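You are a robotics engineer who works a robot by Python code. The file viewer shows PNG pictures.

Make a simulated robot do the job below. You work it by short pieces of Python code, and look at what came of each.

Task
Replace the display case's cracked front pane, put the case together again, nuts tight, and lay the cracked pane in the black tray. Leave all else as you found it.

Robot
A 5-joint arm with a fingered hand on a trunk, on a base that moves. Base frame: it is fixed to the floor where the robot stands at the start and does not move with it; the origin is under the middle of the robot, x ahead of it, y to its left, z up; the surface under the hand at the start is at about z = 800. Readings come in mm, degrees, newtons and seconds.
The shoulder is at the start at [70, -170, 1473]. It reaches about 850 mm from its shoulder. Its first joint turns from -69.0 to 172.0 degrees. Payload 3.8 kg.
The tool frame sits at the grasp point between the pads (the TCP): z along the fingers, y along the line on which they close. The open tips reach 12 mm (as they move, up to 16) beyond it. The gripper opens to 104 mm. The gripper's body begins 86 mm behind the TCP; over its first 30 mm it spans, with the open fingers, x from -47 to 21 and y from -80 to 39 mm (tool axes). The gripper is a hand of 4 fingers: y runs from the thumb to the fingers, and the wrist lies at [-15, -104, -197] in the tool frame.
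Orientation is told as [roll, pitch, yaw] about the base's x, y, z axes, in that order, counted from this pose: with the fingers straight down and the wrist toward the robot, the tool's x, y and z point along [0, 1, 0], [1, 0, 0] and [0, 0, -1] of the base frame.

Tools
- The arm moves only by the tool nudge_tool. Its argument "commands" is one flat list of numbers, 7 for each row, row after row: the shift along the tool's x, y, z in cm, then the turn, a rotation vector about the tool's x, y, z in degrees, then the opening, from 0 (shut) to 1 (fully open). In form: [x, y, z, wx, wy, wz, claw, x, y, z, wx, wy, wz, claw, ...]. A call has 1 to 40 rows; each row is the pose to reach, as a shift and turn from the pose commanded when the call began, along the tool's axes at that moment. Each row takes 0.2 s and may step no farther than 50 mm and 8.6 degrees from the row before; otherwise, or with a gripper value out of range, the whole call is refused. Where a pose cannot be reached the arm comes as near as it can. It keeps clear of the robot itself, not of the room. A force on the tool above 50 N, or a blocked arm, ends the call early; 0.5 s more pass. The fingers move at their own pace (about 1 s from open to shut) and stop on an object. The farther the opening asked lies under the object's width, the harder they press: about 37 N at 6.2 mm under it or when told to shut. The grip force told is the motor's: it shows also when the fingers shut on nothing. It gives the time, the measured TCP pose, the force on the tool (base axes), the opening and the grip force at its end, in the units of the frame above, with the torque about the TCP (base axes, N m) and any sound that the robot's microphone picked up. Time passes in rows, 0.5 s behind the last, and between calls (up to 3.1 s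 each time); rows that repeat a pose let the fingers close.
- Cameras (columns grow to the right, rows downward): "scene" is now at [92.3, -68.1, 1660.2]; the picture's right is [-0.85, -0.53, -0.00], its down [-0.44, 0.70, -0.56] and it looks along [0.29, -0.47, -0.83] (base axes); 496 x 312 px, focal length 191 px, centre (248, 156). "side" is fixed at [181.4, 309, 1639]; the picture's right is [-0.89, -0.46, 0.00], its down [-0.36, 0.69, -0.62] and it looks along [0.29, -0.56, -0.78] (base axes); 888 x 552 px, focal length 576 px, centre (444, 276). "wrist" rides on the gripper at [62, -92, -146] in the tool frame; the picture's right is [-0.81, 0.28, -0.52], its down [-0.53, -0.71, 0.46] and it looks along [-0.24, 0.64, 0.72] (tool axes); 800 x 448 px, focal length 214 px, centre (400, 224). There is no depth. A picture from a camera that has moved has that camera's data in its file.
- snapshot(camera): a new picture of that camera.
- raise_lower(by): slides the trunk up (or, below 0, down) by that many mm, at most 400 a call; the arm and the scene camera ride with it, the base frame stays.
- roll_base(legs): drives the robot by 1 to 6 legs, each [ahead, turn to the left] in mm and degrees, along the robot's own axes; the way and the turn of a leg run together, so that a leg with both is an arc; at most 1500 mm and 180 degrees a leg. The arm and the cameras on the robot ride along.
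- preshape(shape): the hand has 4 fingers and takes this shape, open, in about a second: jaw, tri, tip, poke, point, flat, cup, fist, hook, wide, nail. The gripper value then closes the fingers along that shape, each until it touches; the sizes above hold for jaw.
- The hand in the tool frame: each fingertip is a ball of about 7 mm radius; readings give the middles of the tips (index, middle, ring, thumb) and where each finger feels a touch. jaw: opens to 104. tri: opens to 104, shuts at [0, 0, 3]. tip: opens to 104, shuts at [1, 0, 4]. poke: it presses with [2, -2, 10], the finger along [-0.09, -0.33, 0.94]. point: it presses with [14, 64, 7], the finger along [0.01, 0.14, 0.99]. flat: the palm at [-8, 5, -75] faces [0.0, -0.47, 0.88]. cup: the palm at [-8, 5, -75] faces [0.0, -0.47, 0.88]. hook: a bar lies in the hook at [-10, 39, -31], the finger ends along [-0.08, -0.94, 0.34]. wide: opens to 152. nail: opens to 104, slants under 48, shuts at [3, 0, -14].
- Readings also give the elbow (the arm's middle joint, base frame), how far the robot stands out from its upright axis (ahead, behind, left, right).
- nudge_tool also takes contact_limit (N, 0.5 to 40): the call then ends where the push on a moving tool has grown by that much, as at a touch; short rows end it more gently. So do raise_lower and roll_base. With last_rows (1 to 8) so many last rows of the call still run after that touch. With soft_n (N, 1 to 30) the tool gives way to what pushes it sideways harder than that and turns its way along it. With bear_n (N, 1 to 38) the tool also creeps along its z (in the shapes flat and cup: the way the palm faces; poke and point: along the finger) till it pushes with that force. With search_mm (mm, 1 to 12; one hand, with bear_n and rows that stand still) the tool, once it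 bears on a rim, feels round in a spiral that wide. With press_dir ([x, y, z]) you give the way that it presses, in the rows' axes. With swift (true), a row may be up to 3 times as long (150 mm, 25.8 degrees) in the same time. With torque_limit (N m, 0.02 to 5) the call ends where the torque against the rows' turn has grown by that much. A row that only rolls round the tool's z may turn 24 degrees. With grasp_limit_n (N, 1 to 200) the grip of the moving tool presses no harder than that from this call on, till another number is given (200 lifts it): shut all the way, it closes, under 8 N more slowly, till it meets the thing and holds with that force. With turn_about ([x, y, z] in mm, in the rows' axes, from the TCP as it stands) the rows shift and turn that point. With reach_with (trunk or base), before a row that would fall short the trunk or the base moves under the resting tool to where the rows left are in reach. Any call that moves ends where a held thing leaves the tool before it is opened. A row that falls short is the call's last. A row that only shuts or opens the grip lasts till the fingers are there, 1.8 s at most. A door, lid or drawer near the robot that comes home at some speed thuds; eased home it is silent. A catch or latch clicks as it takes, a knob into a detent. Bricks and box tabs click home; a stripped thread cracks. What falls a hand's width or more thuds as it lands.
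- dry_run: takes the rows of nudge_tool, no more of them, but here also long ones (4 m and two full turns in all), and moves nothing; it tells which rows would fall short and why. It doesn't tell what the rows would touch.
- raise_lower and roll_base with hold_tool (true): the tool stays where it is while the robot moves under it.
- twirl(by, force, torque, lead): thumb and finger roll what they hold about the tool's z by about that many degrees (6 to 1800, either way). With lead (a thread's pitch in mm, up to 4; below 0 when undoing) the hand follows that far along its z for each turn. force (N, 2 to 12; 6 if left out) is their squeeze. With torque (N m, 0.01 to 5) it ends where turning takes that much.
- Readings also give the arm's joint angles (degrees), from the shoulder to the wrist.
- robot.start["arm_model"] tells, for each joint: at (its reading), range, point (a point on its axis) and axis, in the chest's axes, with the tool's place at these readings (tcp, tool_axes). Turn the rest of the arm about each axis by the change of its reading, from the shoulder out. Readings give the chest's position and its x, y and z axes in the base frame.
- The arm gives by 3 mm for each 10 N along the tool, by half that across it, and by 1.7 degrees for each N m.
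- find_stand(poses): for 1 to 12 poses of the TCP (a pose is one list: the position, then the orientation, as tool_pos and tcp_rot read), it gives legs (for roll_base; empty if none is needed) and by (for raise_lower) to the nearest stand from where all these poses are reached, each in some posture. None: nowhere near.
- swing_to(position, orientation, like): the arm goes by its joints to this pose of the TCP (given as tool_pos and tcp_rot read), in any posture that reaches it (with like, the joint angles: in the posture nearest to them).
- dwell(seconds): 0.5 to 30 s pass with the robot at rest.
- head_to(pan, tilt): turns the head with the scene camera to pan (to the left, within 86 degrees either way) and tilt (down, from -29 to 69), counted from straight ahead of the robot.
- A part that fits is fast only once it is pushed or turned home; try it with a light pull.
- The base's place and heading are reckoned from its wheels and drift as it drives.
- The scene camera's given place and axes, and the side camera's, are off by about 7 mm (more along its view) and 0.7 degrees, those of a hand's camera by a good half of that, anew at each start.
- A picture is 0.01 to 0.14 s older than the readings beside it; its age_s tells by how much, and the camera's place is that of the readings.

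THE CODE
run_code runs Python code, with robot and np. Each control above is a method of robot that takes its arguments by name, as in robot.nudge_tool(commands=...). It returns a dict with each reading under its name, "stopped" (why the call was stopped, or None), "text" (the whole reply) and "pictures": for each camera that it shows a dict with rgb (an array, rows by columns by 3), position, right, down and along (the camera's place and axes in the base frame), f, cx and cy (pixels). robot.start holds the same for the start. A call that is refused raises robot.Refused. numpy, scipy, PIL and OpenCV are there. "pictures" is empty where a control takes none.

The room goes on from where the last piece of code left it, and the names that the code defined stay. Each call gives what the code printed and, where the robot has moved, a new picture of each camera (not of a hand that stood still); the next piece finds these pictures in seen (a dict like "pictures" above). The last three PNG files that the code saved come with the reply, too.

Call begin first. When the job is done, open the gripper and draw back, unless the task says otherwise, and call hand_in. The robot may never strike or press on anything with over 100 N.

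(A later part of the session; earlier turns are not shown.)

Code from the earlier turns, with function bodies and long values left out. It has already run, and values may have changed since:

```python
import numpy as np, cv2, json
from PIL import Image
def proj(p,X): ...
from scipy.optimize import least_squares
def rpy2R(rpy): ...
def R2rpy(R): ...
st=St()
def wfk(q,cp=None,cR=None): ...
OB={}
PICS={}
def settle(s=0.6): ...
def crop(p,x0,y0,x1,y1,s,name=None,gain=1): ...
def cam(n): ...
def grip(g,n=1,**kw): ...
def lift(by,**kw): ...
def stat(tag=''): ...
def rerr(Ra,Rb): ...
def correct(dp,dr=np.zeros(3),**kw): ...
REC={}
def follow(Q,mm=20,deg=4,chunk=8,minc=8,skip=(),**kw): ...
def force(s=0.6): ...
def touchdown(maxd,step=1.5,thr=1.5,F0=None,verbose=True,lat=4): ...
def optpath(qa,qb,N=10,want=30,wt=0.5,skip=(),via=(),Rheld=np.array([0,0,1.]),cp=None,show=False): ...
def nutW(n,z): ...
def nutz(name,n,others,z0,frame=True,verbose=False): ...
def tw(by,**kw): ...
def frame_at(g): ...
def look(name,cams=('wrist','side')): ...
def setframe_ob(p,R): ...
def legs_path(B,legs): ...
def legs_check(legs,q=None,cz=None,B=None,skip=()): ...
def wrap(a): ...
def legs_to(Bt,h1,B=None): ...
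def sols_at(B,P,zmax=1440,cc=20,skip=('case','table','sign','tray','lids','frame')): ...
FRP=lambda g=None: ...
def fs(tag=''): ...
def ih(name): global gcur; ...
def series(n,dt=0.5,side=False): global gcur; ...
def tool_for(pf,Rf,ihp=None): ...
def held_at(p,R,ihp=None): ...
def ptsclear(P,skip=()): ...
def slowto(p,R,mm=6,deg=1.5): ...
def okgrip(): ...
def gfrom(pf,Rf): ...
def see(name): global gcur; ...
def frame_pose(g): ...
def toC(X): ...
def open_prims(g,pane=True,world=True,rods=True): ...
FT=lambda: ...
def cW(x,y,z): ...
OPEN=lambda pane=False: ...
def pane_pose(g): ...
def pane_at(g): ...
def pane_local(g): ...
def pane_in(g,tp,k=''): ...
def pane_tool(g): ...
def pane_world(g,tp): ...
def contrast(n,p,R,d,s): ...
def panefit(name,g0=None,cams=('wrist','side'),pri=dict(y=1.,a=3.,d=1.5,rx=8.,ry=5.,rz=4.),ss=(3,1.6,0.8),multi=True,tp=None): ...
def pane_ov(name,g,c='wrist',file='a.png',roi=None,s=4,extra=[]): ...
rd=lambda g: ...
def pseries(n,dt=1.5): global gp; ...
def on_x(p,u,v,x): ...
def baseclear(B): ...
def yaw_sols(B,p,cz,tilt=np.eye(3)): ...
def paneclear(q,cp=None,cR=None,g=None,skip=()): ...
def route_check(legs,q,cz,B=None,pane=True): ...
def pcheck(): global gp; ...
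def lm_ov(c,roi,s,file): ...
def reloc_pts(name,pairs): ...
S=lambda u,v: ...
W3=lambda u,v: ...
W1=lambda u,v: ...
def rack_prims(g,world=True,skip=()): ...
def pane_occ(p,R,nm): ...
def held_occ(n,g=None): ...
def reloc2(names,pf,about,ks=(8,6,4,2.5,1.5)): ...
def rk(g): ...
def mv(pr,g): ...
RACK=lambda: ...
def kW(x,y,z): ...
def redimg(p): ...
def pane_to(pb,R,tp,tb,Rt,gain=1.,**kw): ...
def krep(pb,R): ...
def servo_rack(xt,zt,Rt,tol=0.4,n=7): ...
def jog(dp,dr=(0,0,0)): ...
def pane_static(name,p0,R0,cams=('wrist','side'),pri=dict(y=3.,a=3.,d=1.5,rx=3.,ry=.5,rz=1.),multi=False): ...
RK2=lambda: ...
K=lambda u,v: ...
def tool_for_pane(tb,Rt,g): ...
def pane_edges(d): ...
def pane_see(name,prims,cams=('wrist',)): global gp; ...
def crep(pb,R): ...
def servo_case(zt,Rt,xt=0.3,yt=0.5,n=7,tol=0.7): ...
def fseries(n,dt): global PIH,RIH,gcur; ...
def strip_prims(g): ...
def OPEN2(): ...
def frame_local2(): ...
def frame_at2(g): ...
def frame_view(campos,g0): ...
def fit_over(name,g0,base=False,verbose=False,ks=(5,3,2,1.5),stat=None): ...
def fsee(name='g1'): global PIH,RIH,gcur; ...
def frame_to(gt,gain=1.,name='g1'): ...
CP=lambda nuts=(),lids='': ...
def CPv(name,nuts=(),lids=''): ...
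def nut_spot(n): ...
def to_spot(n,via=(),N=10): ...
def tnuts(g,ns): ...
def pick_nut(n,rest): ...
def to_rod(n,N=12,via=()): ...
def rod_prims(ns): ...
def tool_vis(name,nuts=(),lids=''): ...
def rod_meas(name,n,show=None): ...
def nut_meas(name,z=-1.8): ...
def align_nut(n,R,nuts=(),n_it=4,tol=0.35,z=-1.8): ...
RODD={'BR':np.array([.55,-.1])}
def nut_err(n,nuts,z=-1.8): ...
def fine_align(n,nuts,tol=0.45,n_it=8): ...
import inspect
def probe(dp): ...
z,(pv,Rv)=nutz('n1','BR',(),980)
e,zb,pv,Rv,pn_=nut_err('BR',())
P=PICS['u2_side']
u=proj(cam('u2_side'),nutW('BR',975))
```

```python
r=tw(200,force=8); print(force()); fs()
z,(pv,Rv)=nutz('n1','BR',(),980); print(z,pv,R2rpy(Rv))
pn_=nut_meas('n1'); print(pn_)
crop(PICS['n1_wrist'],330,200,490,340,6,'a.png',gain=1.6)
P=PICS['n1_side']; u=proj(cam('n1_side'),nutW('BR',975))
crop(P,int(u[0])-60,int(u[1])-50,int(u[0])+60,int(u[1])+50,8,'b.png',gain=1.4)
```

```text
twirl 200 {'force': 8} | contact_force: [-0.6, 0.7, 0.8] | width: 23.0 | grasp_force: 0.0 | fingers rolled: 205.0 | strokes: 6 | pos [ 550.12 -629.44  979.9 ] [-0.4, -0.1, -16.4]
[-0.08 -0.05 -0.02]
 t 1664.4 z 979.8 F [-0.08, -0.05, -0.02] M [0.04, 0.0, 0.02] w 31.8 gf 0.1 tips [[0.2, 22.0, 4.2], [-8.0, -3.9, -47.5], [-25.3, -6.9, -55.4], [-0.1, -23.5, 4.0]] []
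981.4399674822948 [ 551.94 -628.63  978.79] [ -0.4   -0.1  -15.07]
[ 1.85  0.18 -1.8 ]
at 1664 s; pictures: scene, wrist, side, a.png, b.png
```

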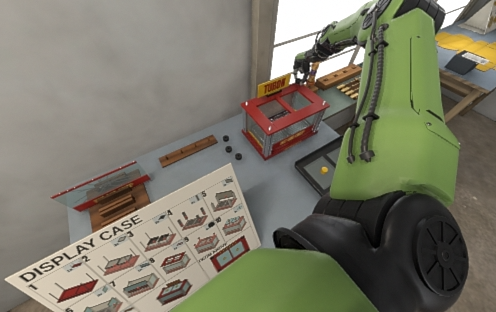

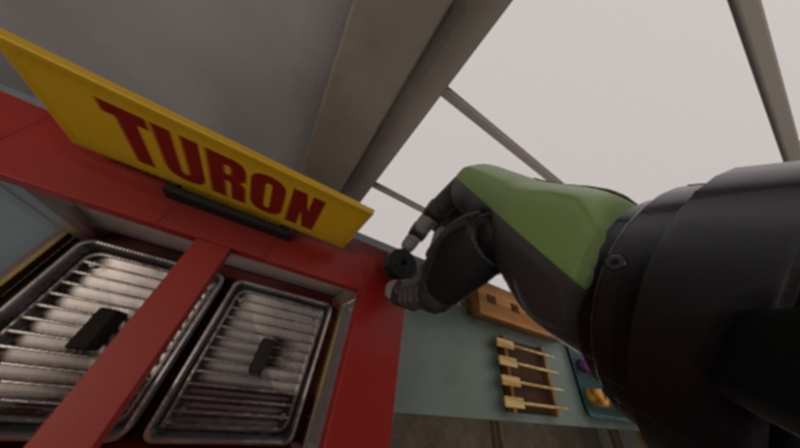

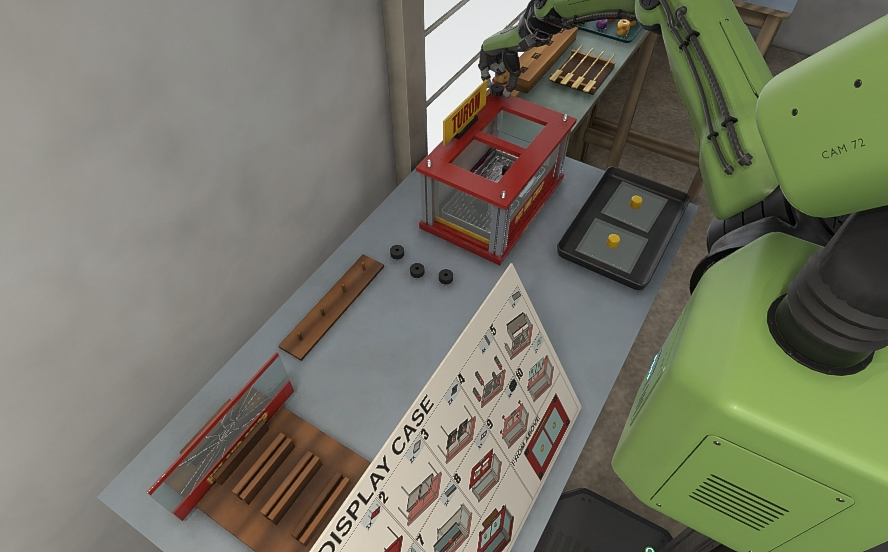

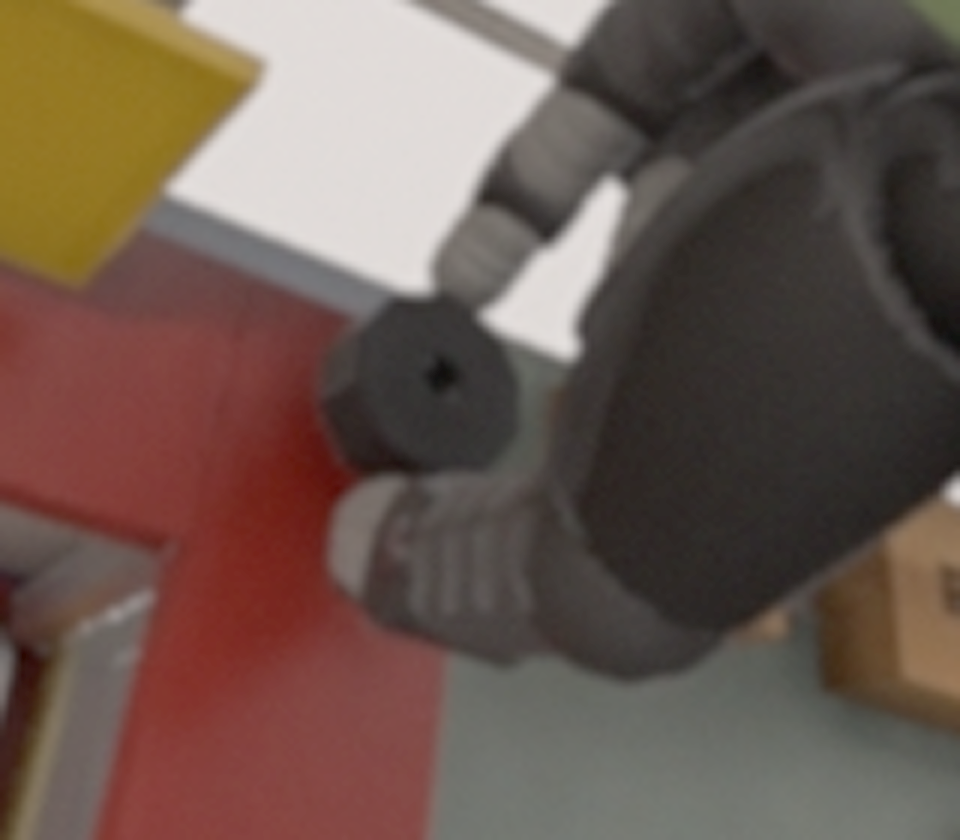

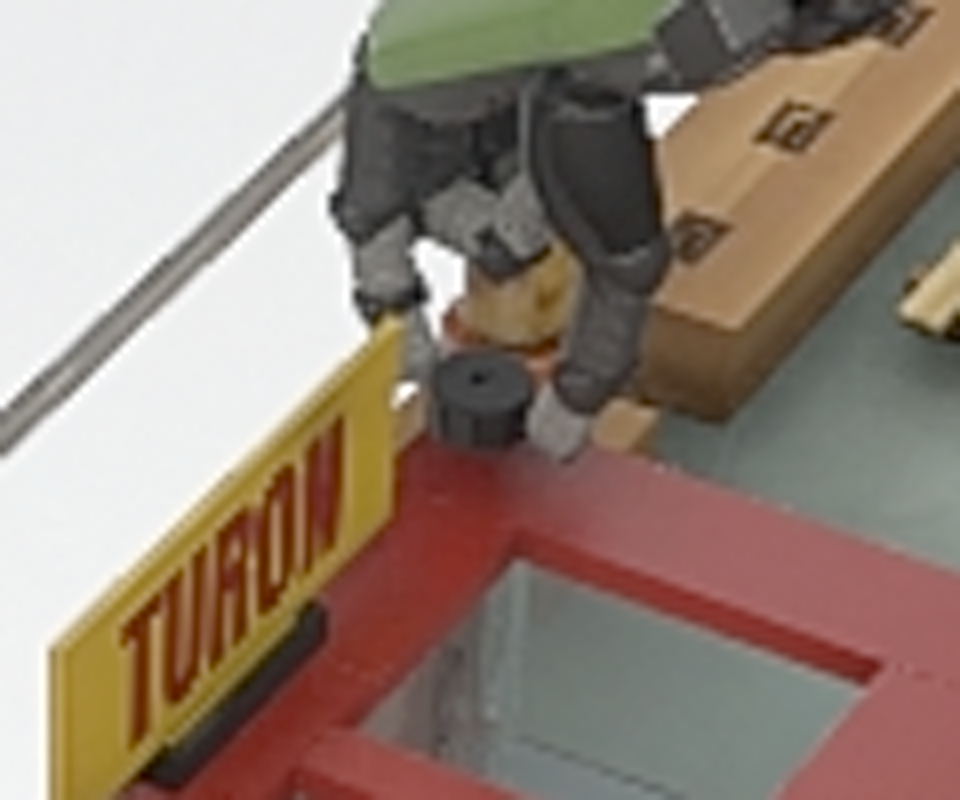

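```python
lift(-0.6)
r=tw(380,force=8); z,(pv,Rv)=nutz('n1','BR',(),980); print(z,pv,R2rpy(Rv),nut_meas('n1'))
```

```text
twirl 380 {'force': 8} | contact_force: [0.0, 0.0, 0.2] | mean force: [0.82, -0.8, 0.3] | width: 34.6 | grasp_force: 0.1 | fingers rolled: 380.0 | strokes: 9 | pos [ 551.81 -629.01  978.4 ] [-0.4, 0.0, -16.4]
979.876996470994 [ 551.84 -628.36  978.3 ] [ -0.46  -0.08 -15.18] [ 1.91 -0.37 -1.8 ]
at 1686 s; pictures: scene, wrist, side
```

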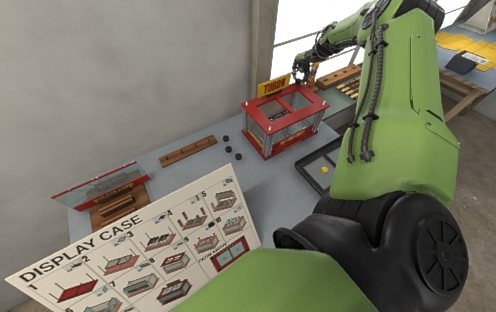

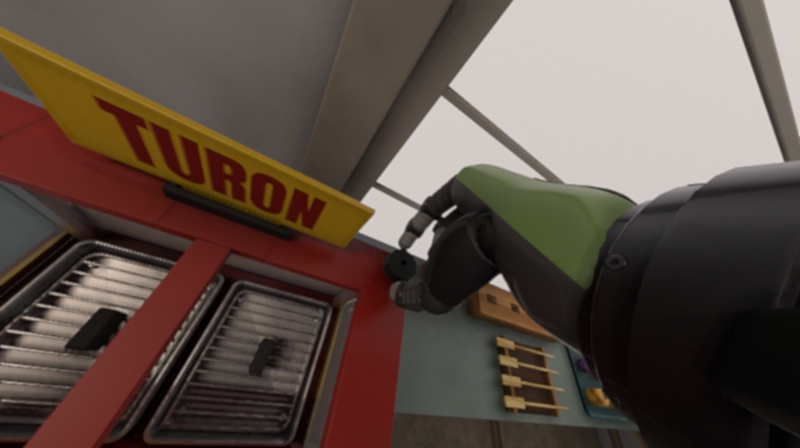

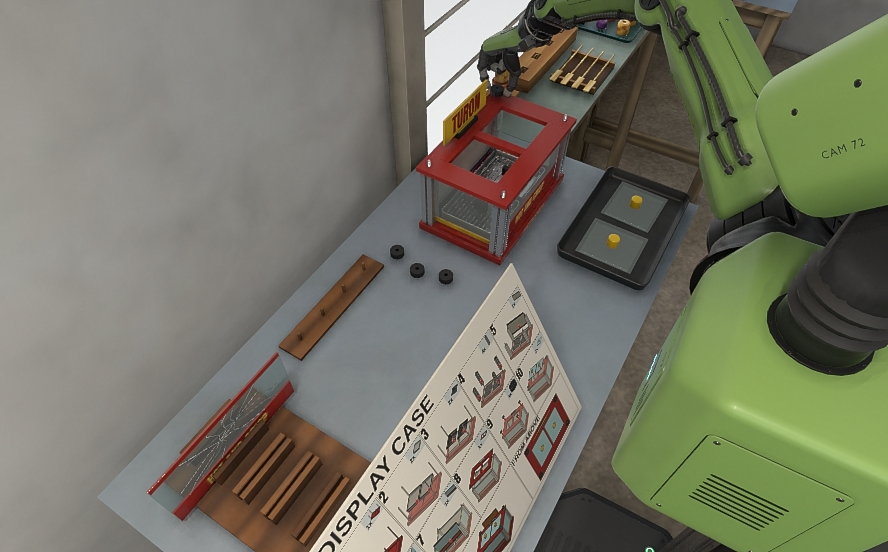

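```python
lift(-1.2)
r=tw(380,force=8); z,(pv,Rv)=nutz('n1','BR',(),979); print(z,pv,R2rpy(Rv),nut_meas('n1'))
P=PICS['s0_side']; crop(P,320,260,600,552,4,'a.png')
```

```text
twirl 380 {'force': 8} | contact_force: [-1.2, 0.8, 0.5] | mean force: [-0.36, 0.45, 0.17] | width: 25.8 | grasp_force: 0.0 | fingers rolled: 381.0 | strokes: 10 | pos [ 551.7  -628.51  977.9 ] [-0.2, 0.0, -16.3]
978.7393212966978 [ 551.36 -628.4   977.54] [ -0.25  -0.05 -15.03] [ 1.86 -0.29 -1.8 ]
at 1709 s; pictures: scene, wrist, side, a.png
```

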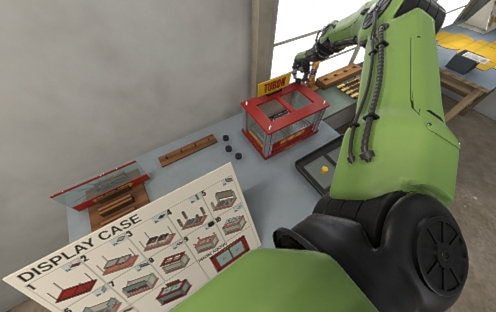

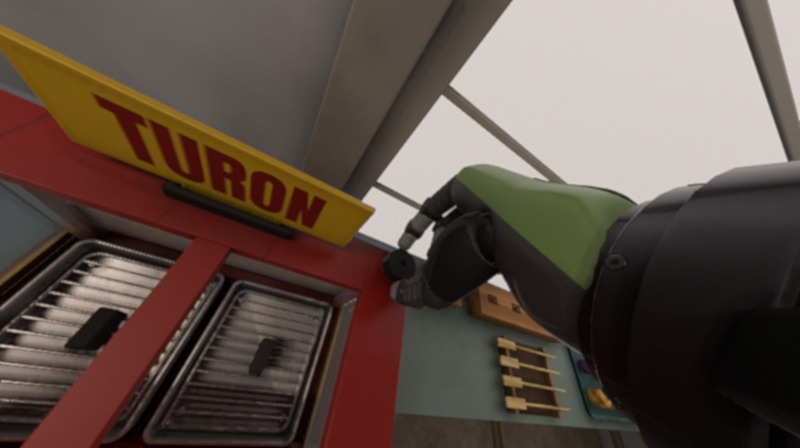

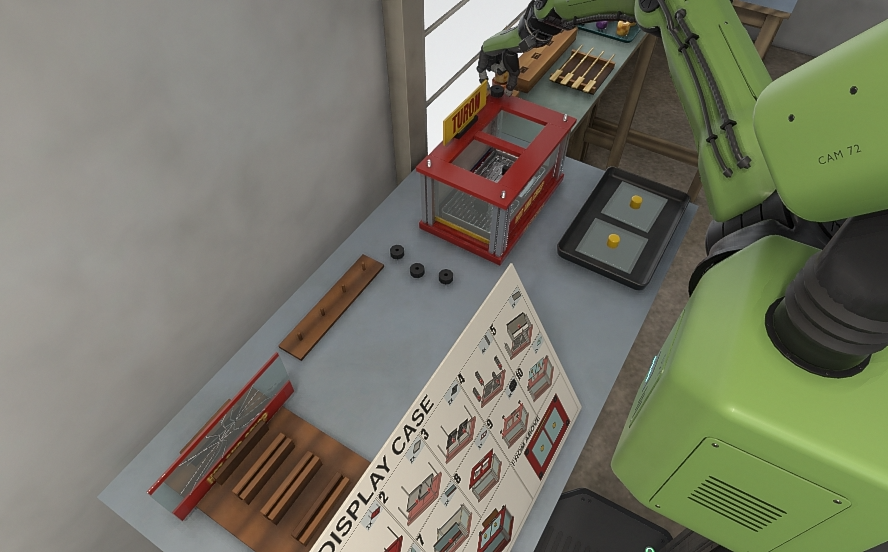

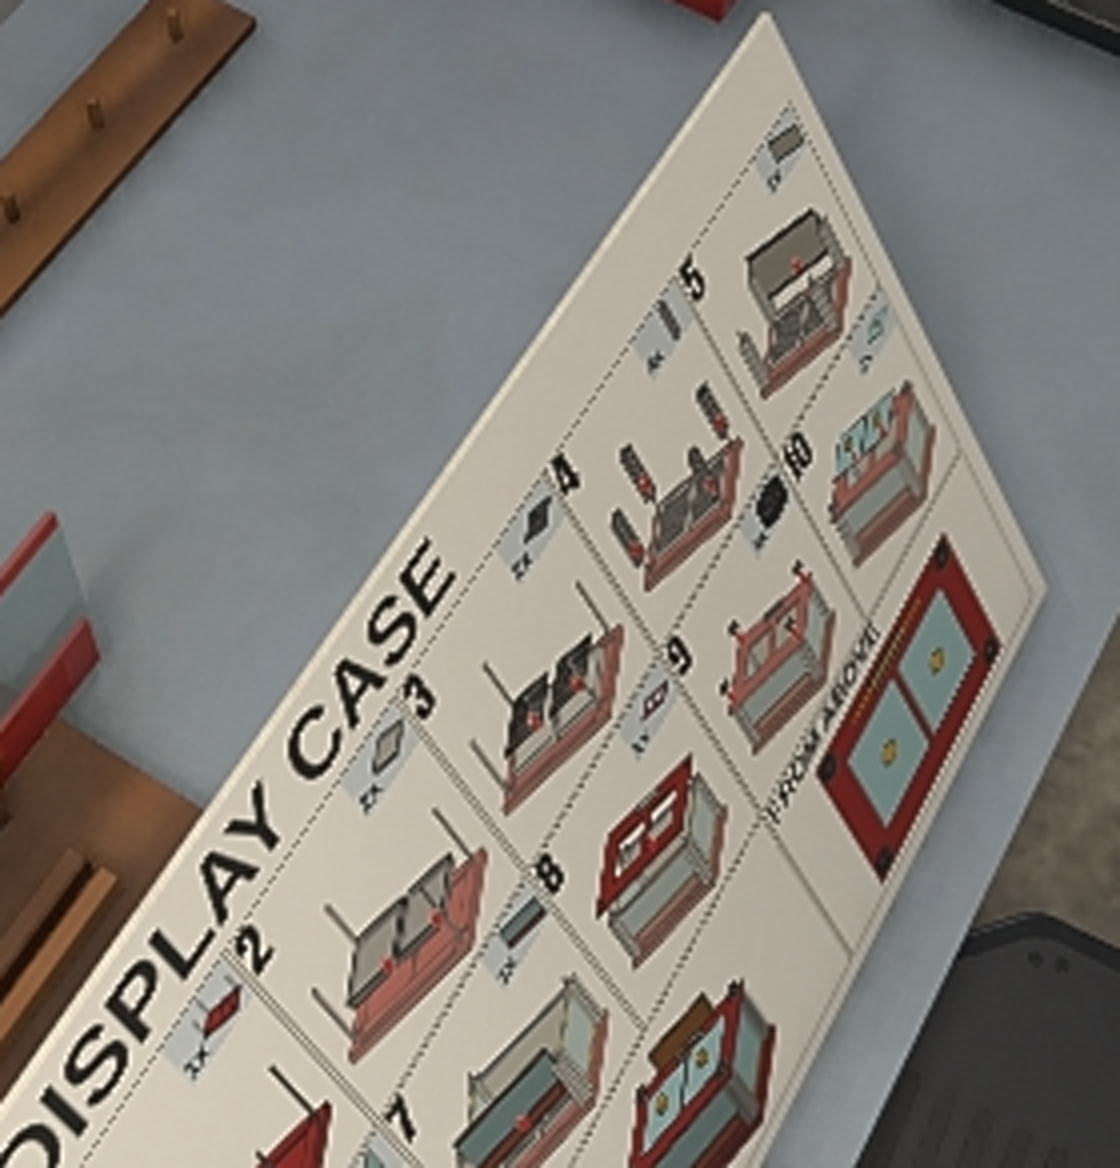

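```python
lift(-1.2)
r=tw(400,force=8,torque=0.12); z,(pv,Rv)=nutz('n1','BR',(),978); print(z,pv,R2rpy(Rv),nut_meas('n1'))
print(r['text'])
```

```text
twirl 400 {'force': 8, 'torque': 0.12} | contact_force: [0.8, 0.6, 0.2] | width: 44.5 | grasp_force: 0.1 | fingers rolled: 202.0 | strokes: 5 | stopped: it turns too hard, or the strokes slip, at about 0.03 N m | pos [ 548.98 -622.77  975.6 ] [-0.4, 0.0, -14.1]
977.4481992476499 [ 548.6  -621.42  976.4 ] [ -0.39  -0.05 -12.68] [-3.9   4.03 -1.8 ]
time_s: 1751.4
tool_pos: [533.8, -632.8, 975.6]
tcp_rot: [-0.4, 0.0, -14.1]
contact_force: [0.8, 0.6, 0.2]
moment: [0.03, 0.0, 0.01]
width: 44.5
grasp_force: 0.1
shape: tip
fingertips: [[0.0, 28.3, 3.9], [-8.3, -4.7, -48.0], [-24.8, -6.6, -55.2], [0.2, -30.4, 1.6]]
joint angles: [-59.0, 125.9, 0.0, 54.5, 0.0, 26.5, 135.3]
elbow: [231.9, -458.5, 1300.5]
trunk travel left (down, up): [-674.0, 266.0]
robot x, y, heading: [-5.7, -0.7, -2.4]
stands out: [619.0, 272.0, 309.0, 657.0]
chest position: [-5.4, -3.2, 1221.2]
chest axes: [[0.999, -0.0439, -0.0002], [0.0439, 0.999, 0.0003], [0.0002, -0.0003, 1.0]]
head pan, tilt: [-35.0, 55.0]
fingers rolled: 202.0
strokes: 5
stopped: it turns too hard, or the strokes slip, at about 0.03 N m
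at 1751 s; pictures: scene, wrist, side
```

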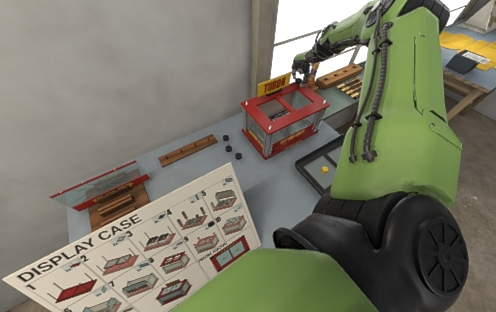

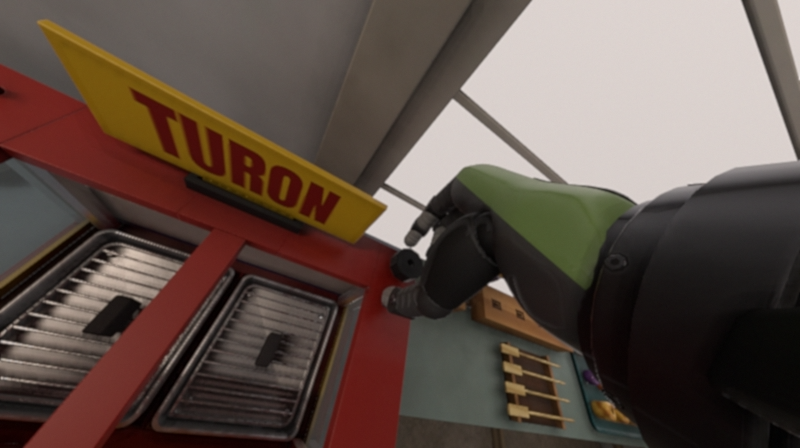

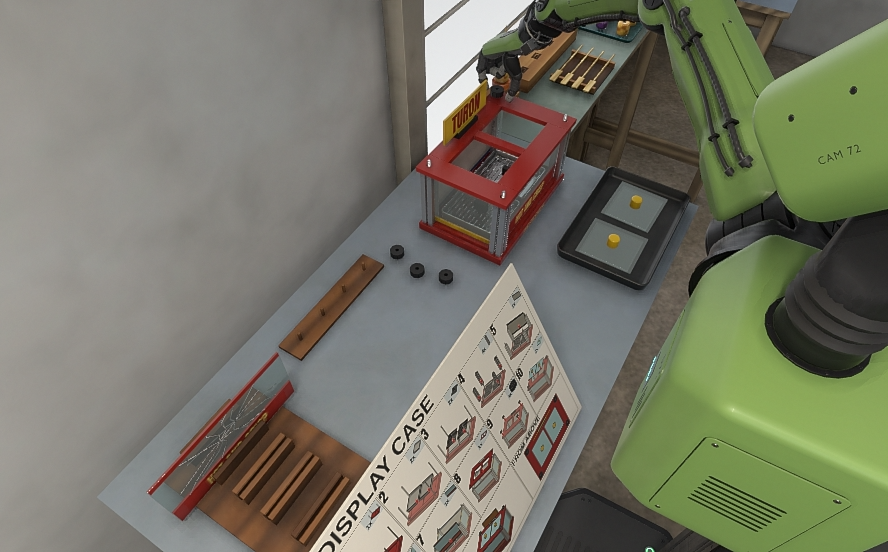

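```python
def diffpic(a,b,roi,s=5,name='a.png'):
    A=PICS[a]['rgb'].astype(float); B=PICS[b]['rgb'].astype(float); x0,y0,x1,y1=roi
    A=A*B[y0:y1,x0:x1].mean()/A[y0:y1,x0:x1].mean()
    D=np.clip(128+2*(B-A),0,255).astype(np.uint8); return crop(D,x0,y0,x1,y1,s,name)
diffpic('u2_side','n1_side',(400,60,600,280))
def shift_est(a,b,roi):
    x0,y0,x1,y1=roi; A=cv2.cvtColor(PICS[a]['rgb'],cv2.COLOR_RGB2GRAY)[y0:y1,x0:x1].astype(np.float32); B=cv2.cvtColor(PICS[b]['rgb'],cv2.COLOR_RGB2GRAY)[y0:y1,x0:x1].astype(np.float32)
    W=np.eye(2,3,dtype=np.float32); cc,W=cv2.findTransformECC(A,B,W,cv2.MOTION_TRANSLATION,(3,100,1e-5),None,3); return round(cc,3),W[:,2]
for roi in ((412,195,450,250),(480,225,520,268),(540,150,570,200)):
    print(shift_est('s0_side','n1_side',roi),shift_est('u2_side','n1_side',roi))
```

```text
(0.998, array([0.03, 0.04], dtype=float32)) (0.997, array([0.04, 0.06], dtype=float32))
(0.982, array([0.06, 0.08], dtype=float32)) (0.998, array([ 0.01, -0.05], dtype=float32))
(0.974, array([0.09, 0.24], dtype=float32)) (0.992, array([-0.01, -0.09], dtype=float32))
at 1751 s; pictures: a.png
```

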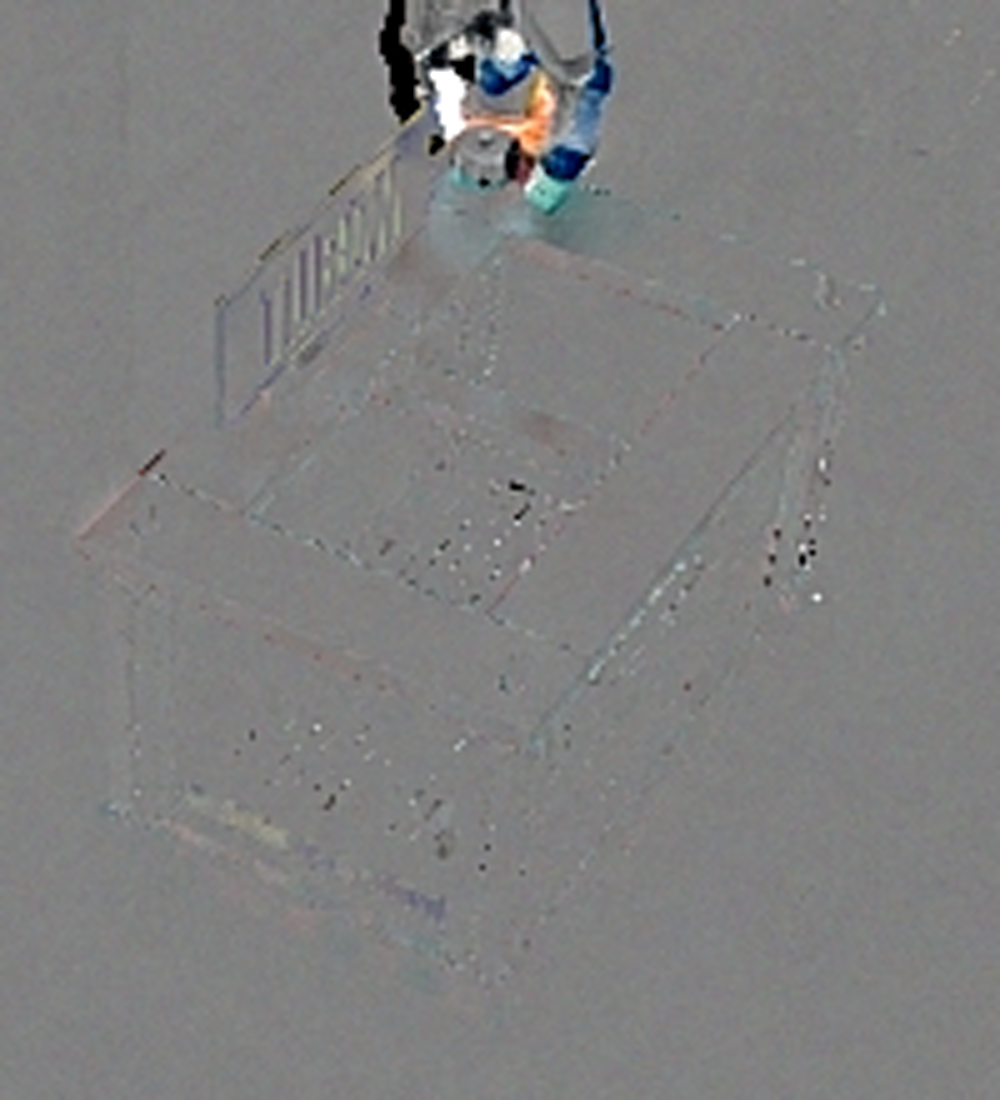

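```python
settle(); stat()
```

```text
 t 1752.0 pos [ 548.98 -622.57  975.7 ] rot [-0.4, 0.0, -14.1] F [0.14, 0.09, 0.27] M [-0.02, 0.04, 0.02] w 44.5 gf 0.0 | cmd [ 550.54 -629.21  977.33] [ -0.36  -0.01 -15.15] dq [ 1.21 -0.42  2.   -0.35 -2.45] cz 1222.1/1221.2 []
at 1752 s; pictures: scene, wrist, side
```

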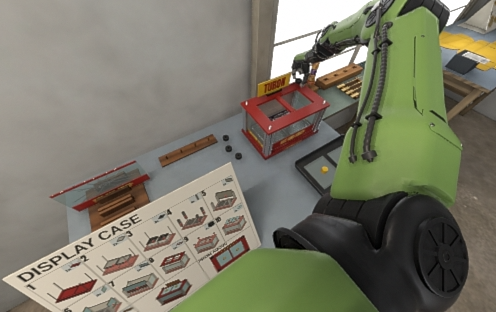

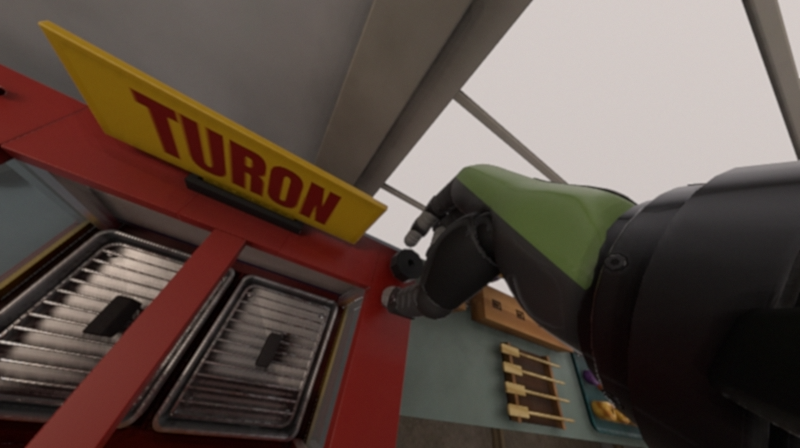

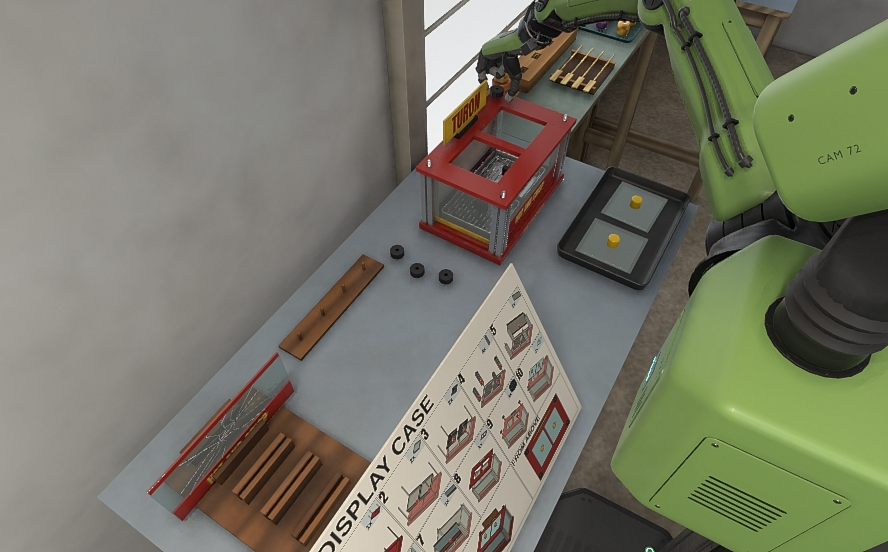

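```python
qold=st.q.copy()
r=grip(0.45,2); settle(); stat(); print(r['text'])
```

```text
t 1753.1 pos [ 548.98 -622.57  975.7 ] rot [-0.4, 0.0, -14.1] F [0.04, 0.17, 0.03] M [0.03, 0.01, -0.01] w 47.4 gf 0.2 | cmd [ 550.54 -629.21  977.33] [ -0.36  -0.01 -15.15] dq [ 1.21 -0.42  2.   -0.35 -2.45] cz 1222.1/1221.2 []
time_s: 1752.5
tool_pos: [533.8, -632.6, 975.7]
tcp_rot: [-0.4, 0.0, -14.1]
contact_force: [1.2, 0.2, 0.2]
mean force: [-0.25, -0.16, -0.19]
moment: [0.0, 0.01, 0.0]
width: 47.2
grasp_force: 0.0
shape: tip
fingertips: [[0.7, 29.5, 3.9], [-7.5, -3.8, -46.5], [-24.8, -6.6, -55.2], [0.8, -31.7, 2.0]]
joint angles: [-59.0, 125.9, 0.0, 54.5, 0.0, 26.5, 135.3]
elbow: [231.9, -458.5, 1300.5]
joints allow a turn about the tool's z of: [0.0, 0.0]
trunk travel left (down, up): [-674.0, 266.0]
robot x, y, heading: [-5.7, -0.7, -2.4]
stands out: [620.0, 272.0, 309.0, 657.0]
chest position: [-5.6, -3.2, 1221.2]
chest axes: [[0.999, -0.0439, 0.0], [0.0439, 0.999, 0.0003], [0.0, -0.0003, 1.0]]
head pan, tilt: [-35.0, 55.0]
at 1753 s; pictures: scene, wrist, side
```

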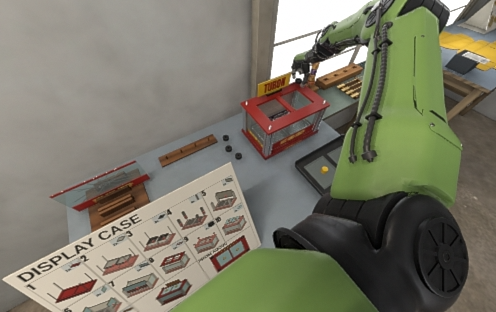

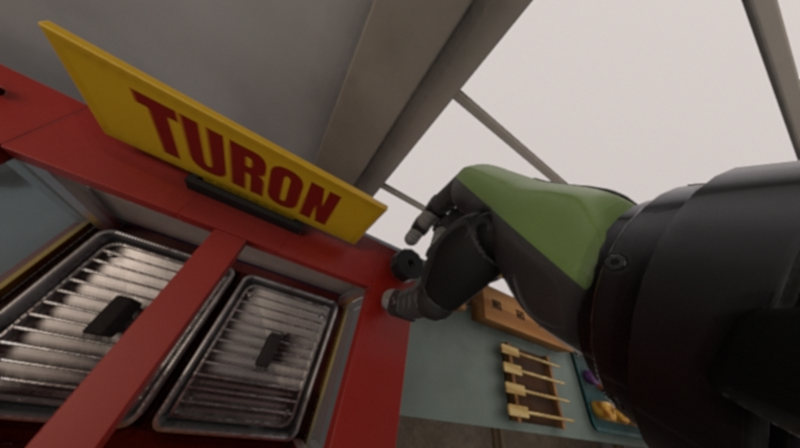

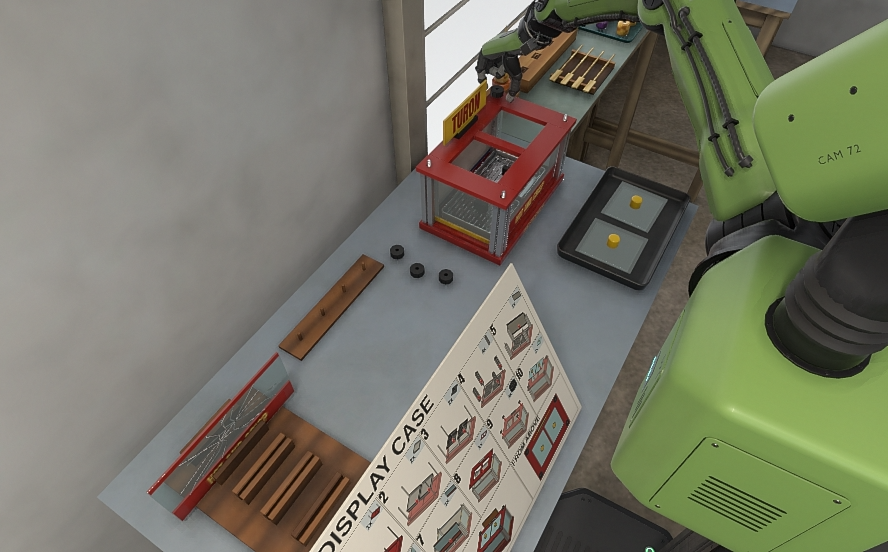

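```python
def resync():
    settle()
    def f(q):
        a,b=wfk(q); return np.r_[(a-st.p)/0.7,rerr(b,st.R)/0.15,(q-st.qm)/0.35]
    st.q=least_squares(f,st.qm).x; return st.q
print(resync()); stat()
def centre_on(n,nuts,ztop,yaw,tol=0.6,n_it=4,off=(0.4,0.2),dz=-1.8):
    """open fingers round a nut that sits on its rod: centre by the nut's hole"""
    R=rpy2R([0,0,yaw])
    for i in range(n_it):
        pv,Rv=tool_vis('c1',nuts); zt=pv[2]-ztop
        pn_=nut_meas('c1',zt) if i or np.hypot(*(nutW(n,0)-pv)[:2])<3.5 else Rv.T@(nutW(n,ztop)+[*RODD.get(n,(0,0)),0]-pv)
        c=pv+Rv@pn_; e=c-R@[off[0],off[1],dz]-pv; er=rerr(R,Rv)
        print('nut',pn_,'rod',(c-nutW(n,0))[:2],'e',e,'rot',er)
        if (np.hypot(e[0],e[1])<tol and abs(e[2])<0.8) or i==n_it-1: return pv,Rv
        correct(e*.9,er*(np.abs(er).max()>.6)); settle()
centre_on('BR',(),977.5,-15)
crop(PICS['c1_wrist'],370,235,440,300,14,'a.png',gain=2.2)
```

```text
[-59.   125.86  54.46  26.46 135.28]
 t 1753.7 pos [ 548.98 -622.57  975.7 ] rot [-0.4, 0.0, -14.1] F [-0.16, 0.02, 0.01] M [-0.01, 0.0, 0.0] w 47.4 gf 0.1 | cmd [ 548.62 -622.22  975.97] [ -0.49   0.02 -12.94] dq [-0.    0.04  0.04  0.04  0.02] cz 1222.1/1221.2 []
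nut [-4.91  3.47 -2.73] rod [ 0.55 -0.1 ] e [ 2.01 -5.88  0.96] rot [ 0.39 -0.08 -2.21]
nut [ 1.22 -0.27 -1.2 ] rod [0.49 0.99] e [-0.25  0.92 -0.61] rot [ 0.38 -0.05 -0.23]
nut [ 0.65 -0.23 -0.66] rod [0.53 1.  ] e [-0.35  0.36 -1.15] rot [ 0.37 -0.04 -0.27]
nut [ 0.61  0.48 -2.15] rod [0.63 0.88] e [0.33 0.15 0.34] rot [ 0.43 -0.13 -0.24]
at 1757 s; pictures: scene, wrist, side, a.png
```

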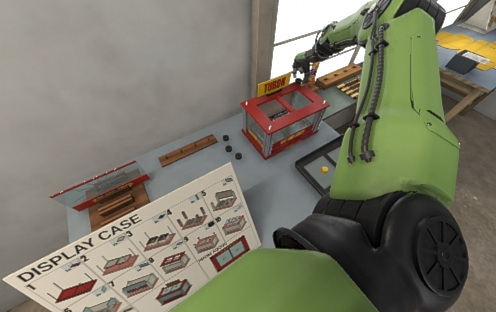

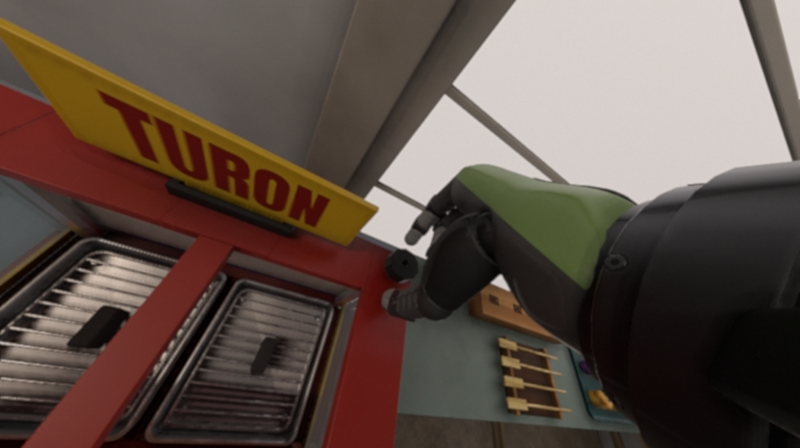

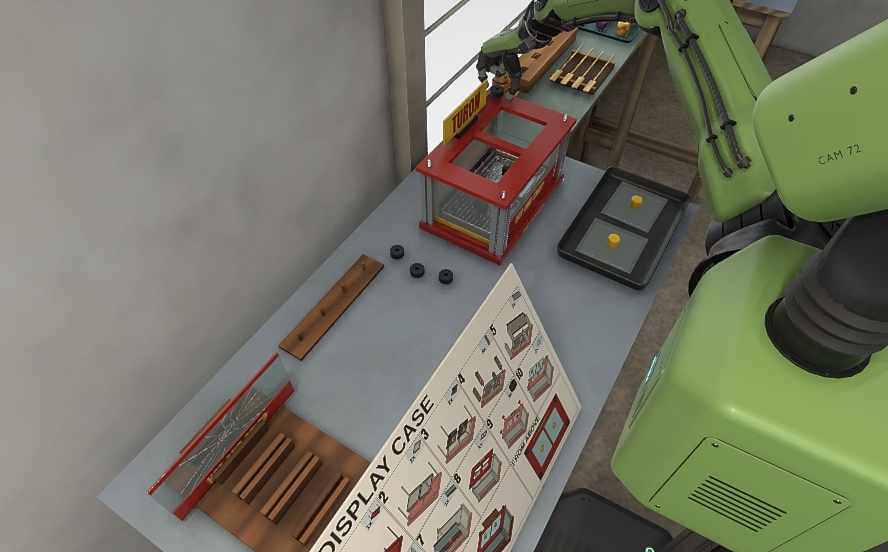

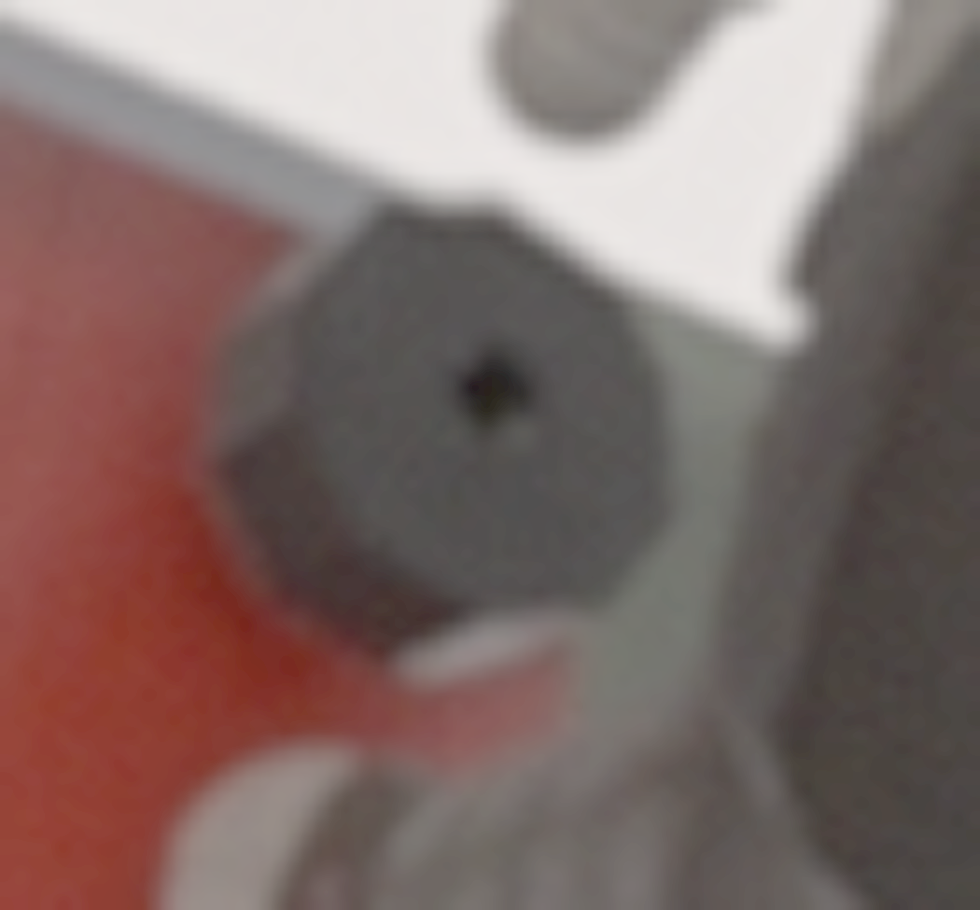

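```python
def nutcrop(name): return crop(PICS[name+'_wrist'],378,240,428,290,9,None,gain=2.4)
ims=[nutcrop('c1')]
for k in range(2):
    r=tw(60,force=12); grip(0.45,2); settle(); look('d%d'%k); ims.append(nutcrop('d%d'%k))
Image.fromarray(np.hstack(ims)).save('a.png'); stat()
```

```text
twirl 60 {'force': 12} | contact_force: [0.4, 0.0, -0.7] | mean force: [0.6, -0.03, 0.12] | width: 34.1 | grasp_force: 0.0 | fingers rolled: 42.0 | strokes: 2 | stopped: it turns too hard, or the strokes slip, at about 0.27 N m | pos [ 551.46 -626.71  977.4 ] [-0.1, 0.1, -16.3]
twirl 60 {'force': 12} | contact_force: [0.0, 0.5, 0.3] | mean force: [0.25, 0.13, 0.04] | width: 32.6 | grasp_force: 0.0 | fingers rolled: 40.0 | strokes: 2 | stopped: it turns too hard, or the strokes slip, at about 0.24 N m | pos [ 550.89 -627.83  976.5 ] [-0.2, 0.1, -16.4]
 t 1775.7 pos [ 551.08 -627.62  976.4 ] rot [-0.2, 0.1, -16.3] F [-0.25, 0.08, 0.0] M [0.01, 0.01, 0.03] w 45.8 gf 0.0 | cmd [ 550.14 -626.49  975.88] [ -0.13   0.04 -15.14] dq [-0.15  0.16 -0.4   0.29  0.12] cz 1223.0/1221.2 []
at 1776 s; pictures: scene, wrist, side, a.png
```

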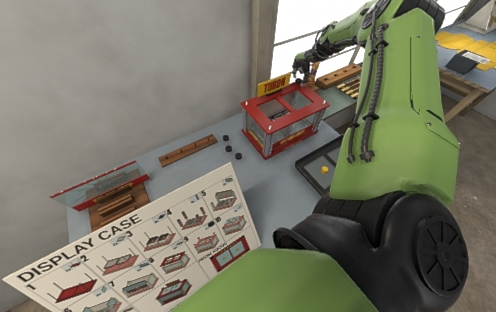

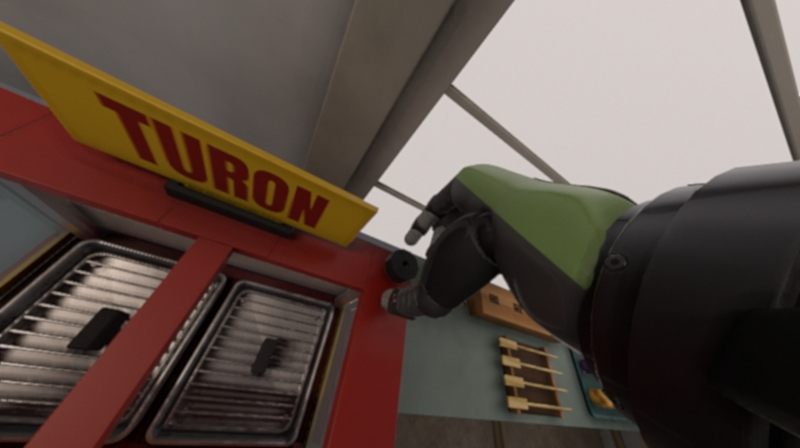

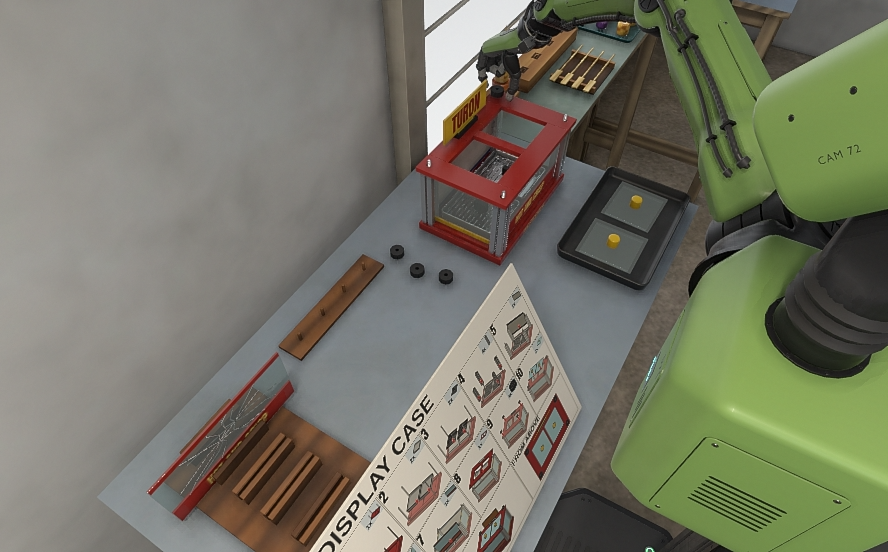

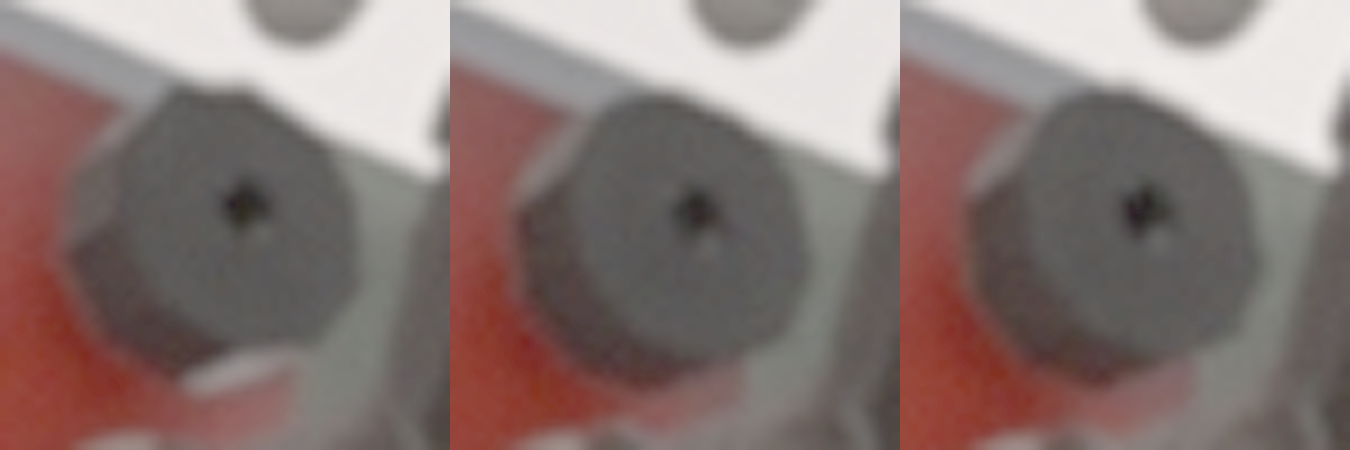

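```python
z,(pv,Rv)=nutz('n1','BR',(),977.5); print('BR top',z)
RODD['BR']=np.array([0.55,0.95])
lift(45); settle()
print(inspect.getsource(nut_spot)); print(OB.keys())
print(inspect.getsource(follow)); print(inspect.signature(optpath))
print([ (k,REC[k]['q'],REC[k]['cz']) for k in ('nutFL','nutBL','nutFR','nutBR')])
y_,q_=to_spot('FR'); stat()
```

```text
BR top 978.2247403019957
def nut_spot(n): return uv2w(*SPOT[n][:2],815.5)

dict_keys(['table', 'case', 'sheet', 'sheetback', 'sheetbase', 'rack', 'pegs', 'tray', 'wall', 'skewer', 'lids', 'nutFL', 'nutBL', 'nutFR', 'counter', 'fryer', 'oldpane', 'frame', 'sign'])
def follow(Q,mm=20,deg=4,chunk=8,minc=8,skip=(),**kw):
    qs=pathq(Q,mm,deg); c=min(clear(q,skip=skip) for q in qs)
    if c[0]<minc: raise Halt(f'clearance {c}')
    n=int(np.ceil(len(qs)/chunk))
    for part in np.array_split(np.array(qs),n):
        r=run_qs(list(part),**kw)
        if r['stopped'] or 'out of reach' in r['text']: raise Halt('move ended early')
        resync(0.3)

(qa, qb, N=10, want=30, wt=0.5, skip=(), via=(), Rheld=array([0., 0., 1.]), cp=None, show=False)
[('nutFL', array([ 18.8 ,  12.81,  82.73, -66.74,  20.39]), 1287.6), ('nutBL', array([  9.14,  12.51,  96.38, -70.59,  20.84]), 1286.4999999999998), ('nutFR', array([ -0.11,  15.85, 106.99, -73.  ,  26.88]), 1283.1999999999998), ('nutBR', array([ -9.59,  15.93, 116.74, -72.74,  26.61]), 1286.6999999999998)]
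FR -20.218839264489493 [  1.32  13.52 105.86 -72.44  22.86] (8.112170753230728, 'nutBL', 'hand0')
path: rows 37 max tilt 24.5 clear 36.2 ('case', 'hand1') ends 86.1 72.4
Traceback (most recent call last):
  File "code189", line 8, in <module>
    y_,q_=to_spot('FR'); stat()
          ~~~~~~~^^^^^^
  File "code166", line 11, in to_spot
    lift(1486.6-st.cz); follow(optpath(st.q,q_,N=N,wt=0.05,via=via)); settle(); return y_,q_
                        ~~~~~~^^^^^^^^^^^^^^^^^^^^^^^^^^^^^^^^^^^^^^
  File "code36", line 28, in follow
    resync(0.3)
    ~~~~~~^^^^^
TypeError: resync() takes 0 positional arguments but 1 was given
at 1783 s; pictures: scene, wrist, side
```

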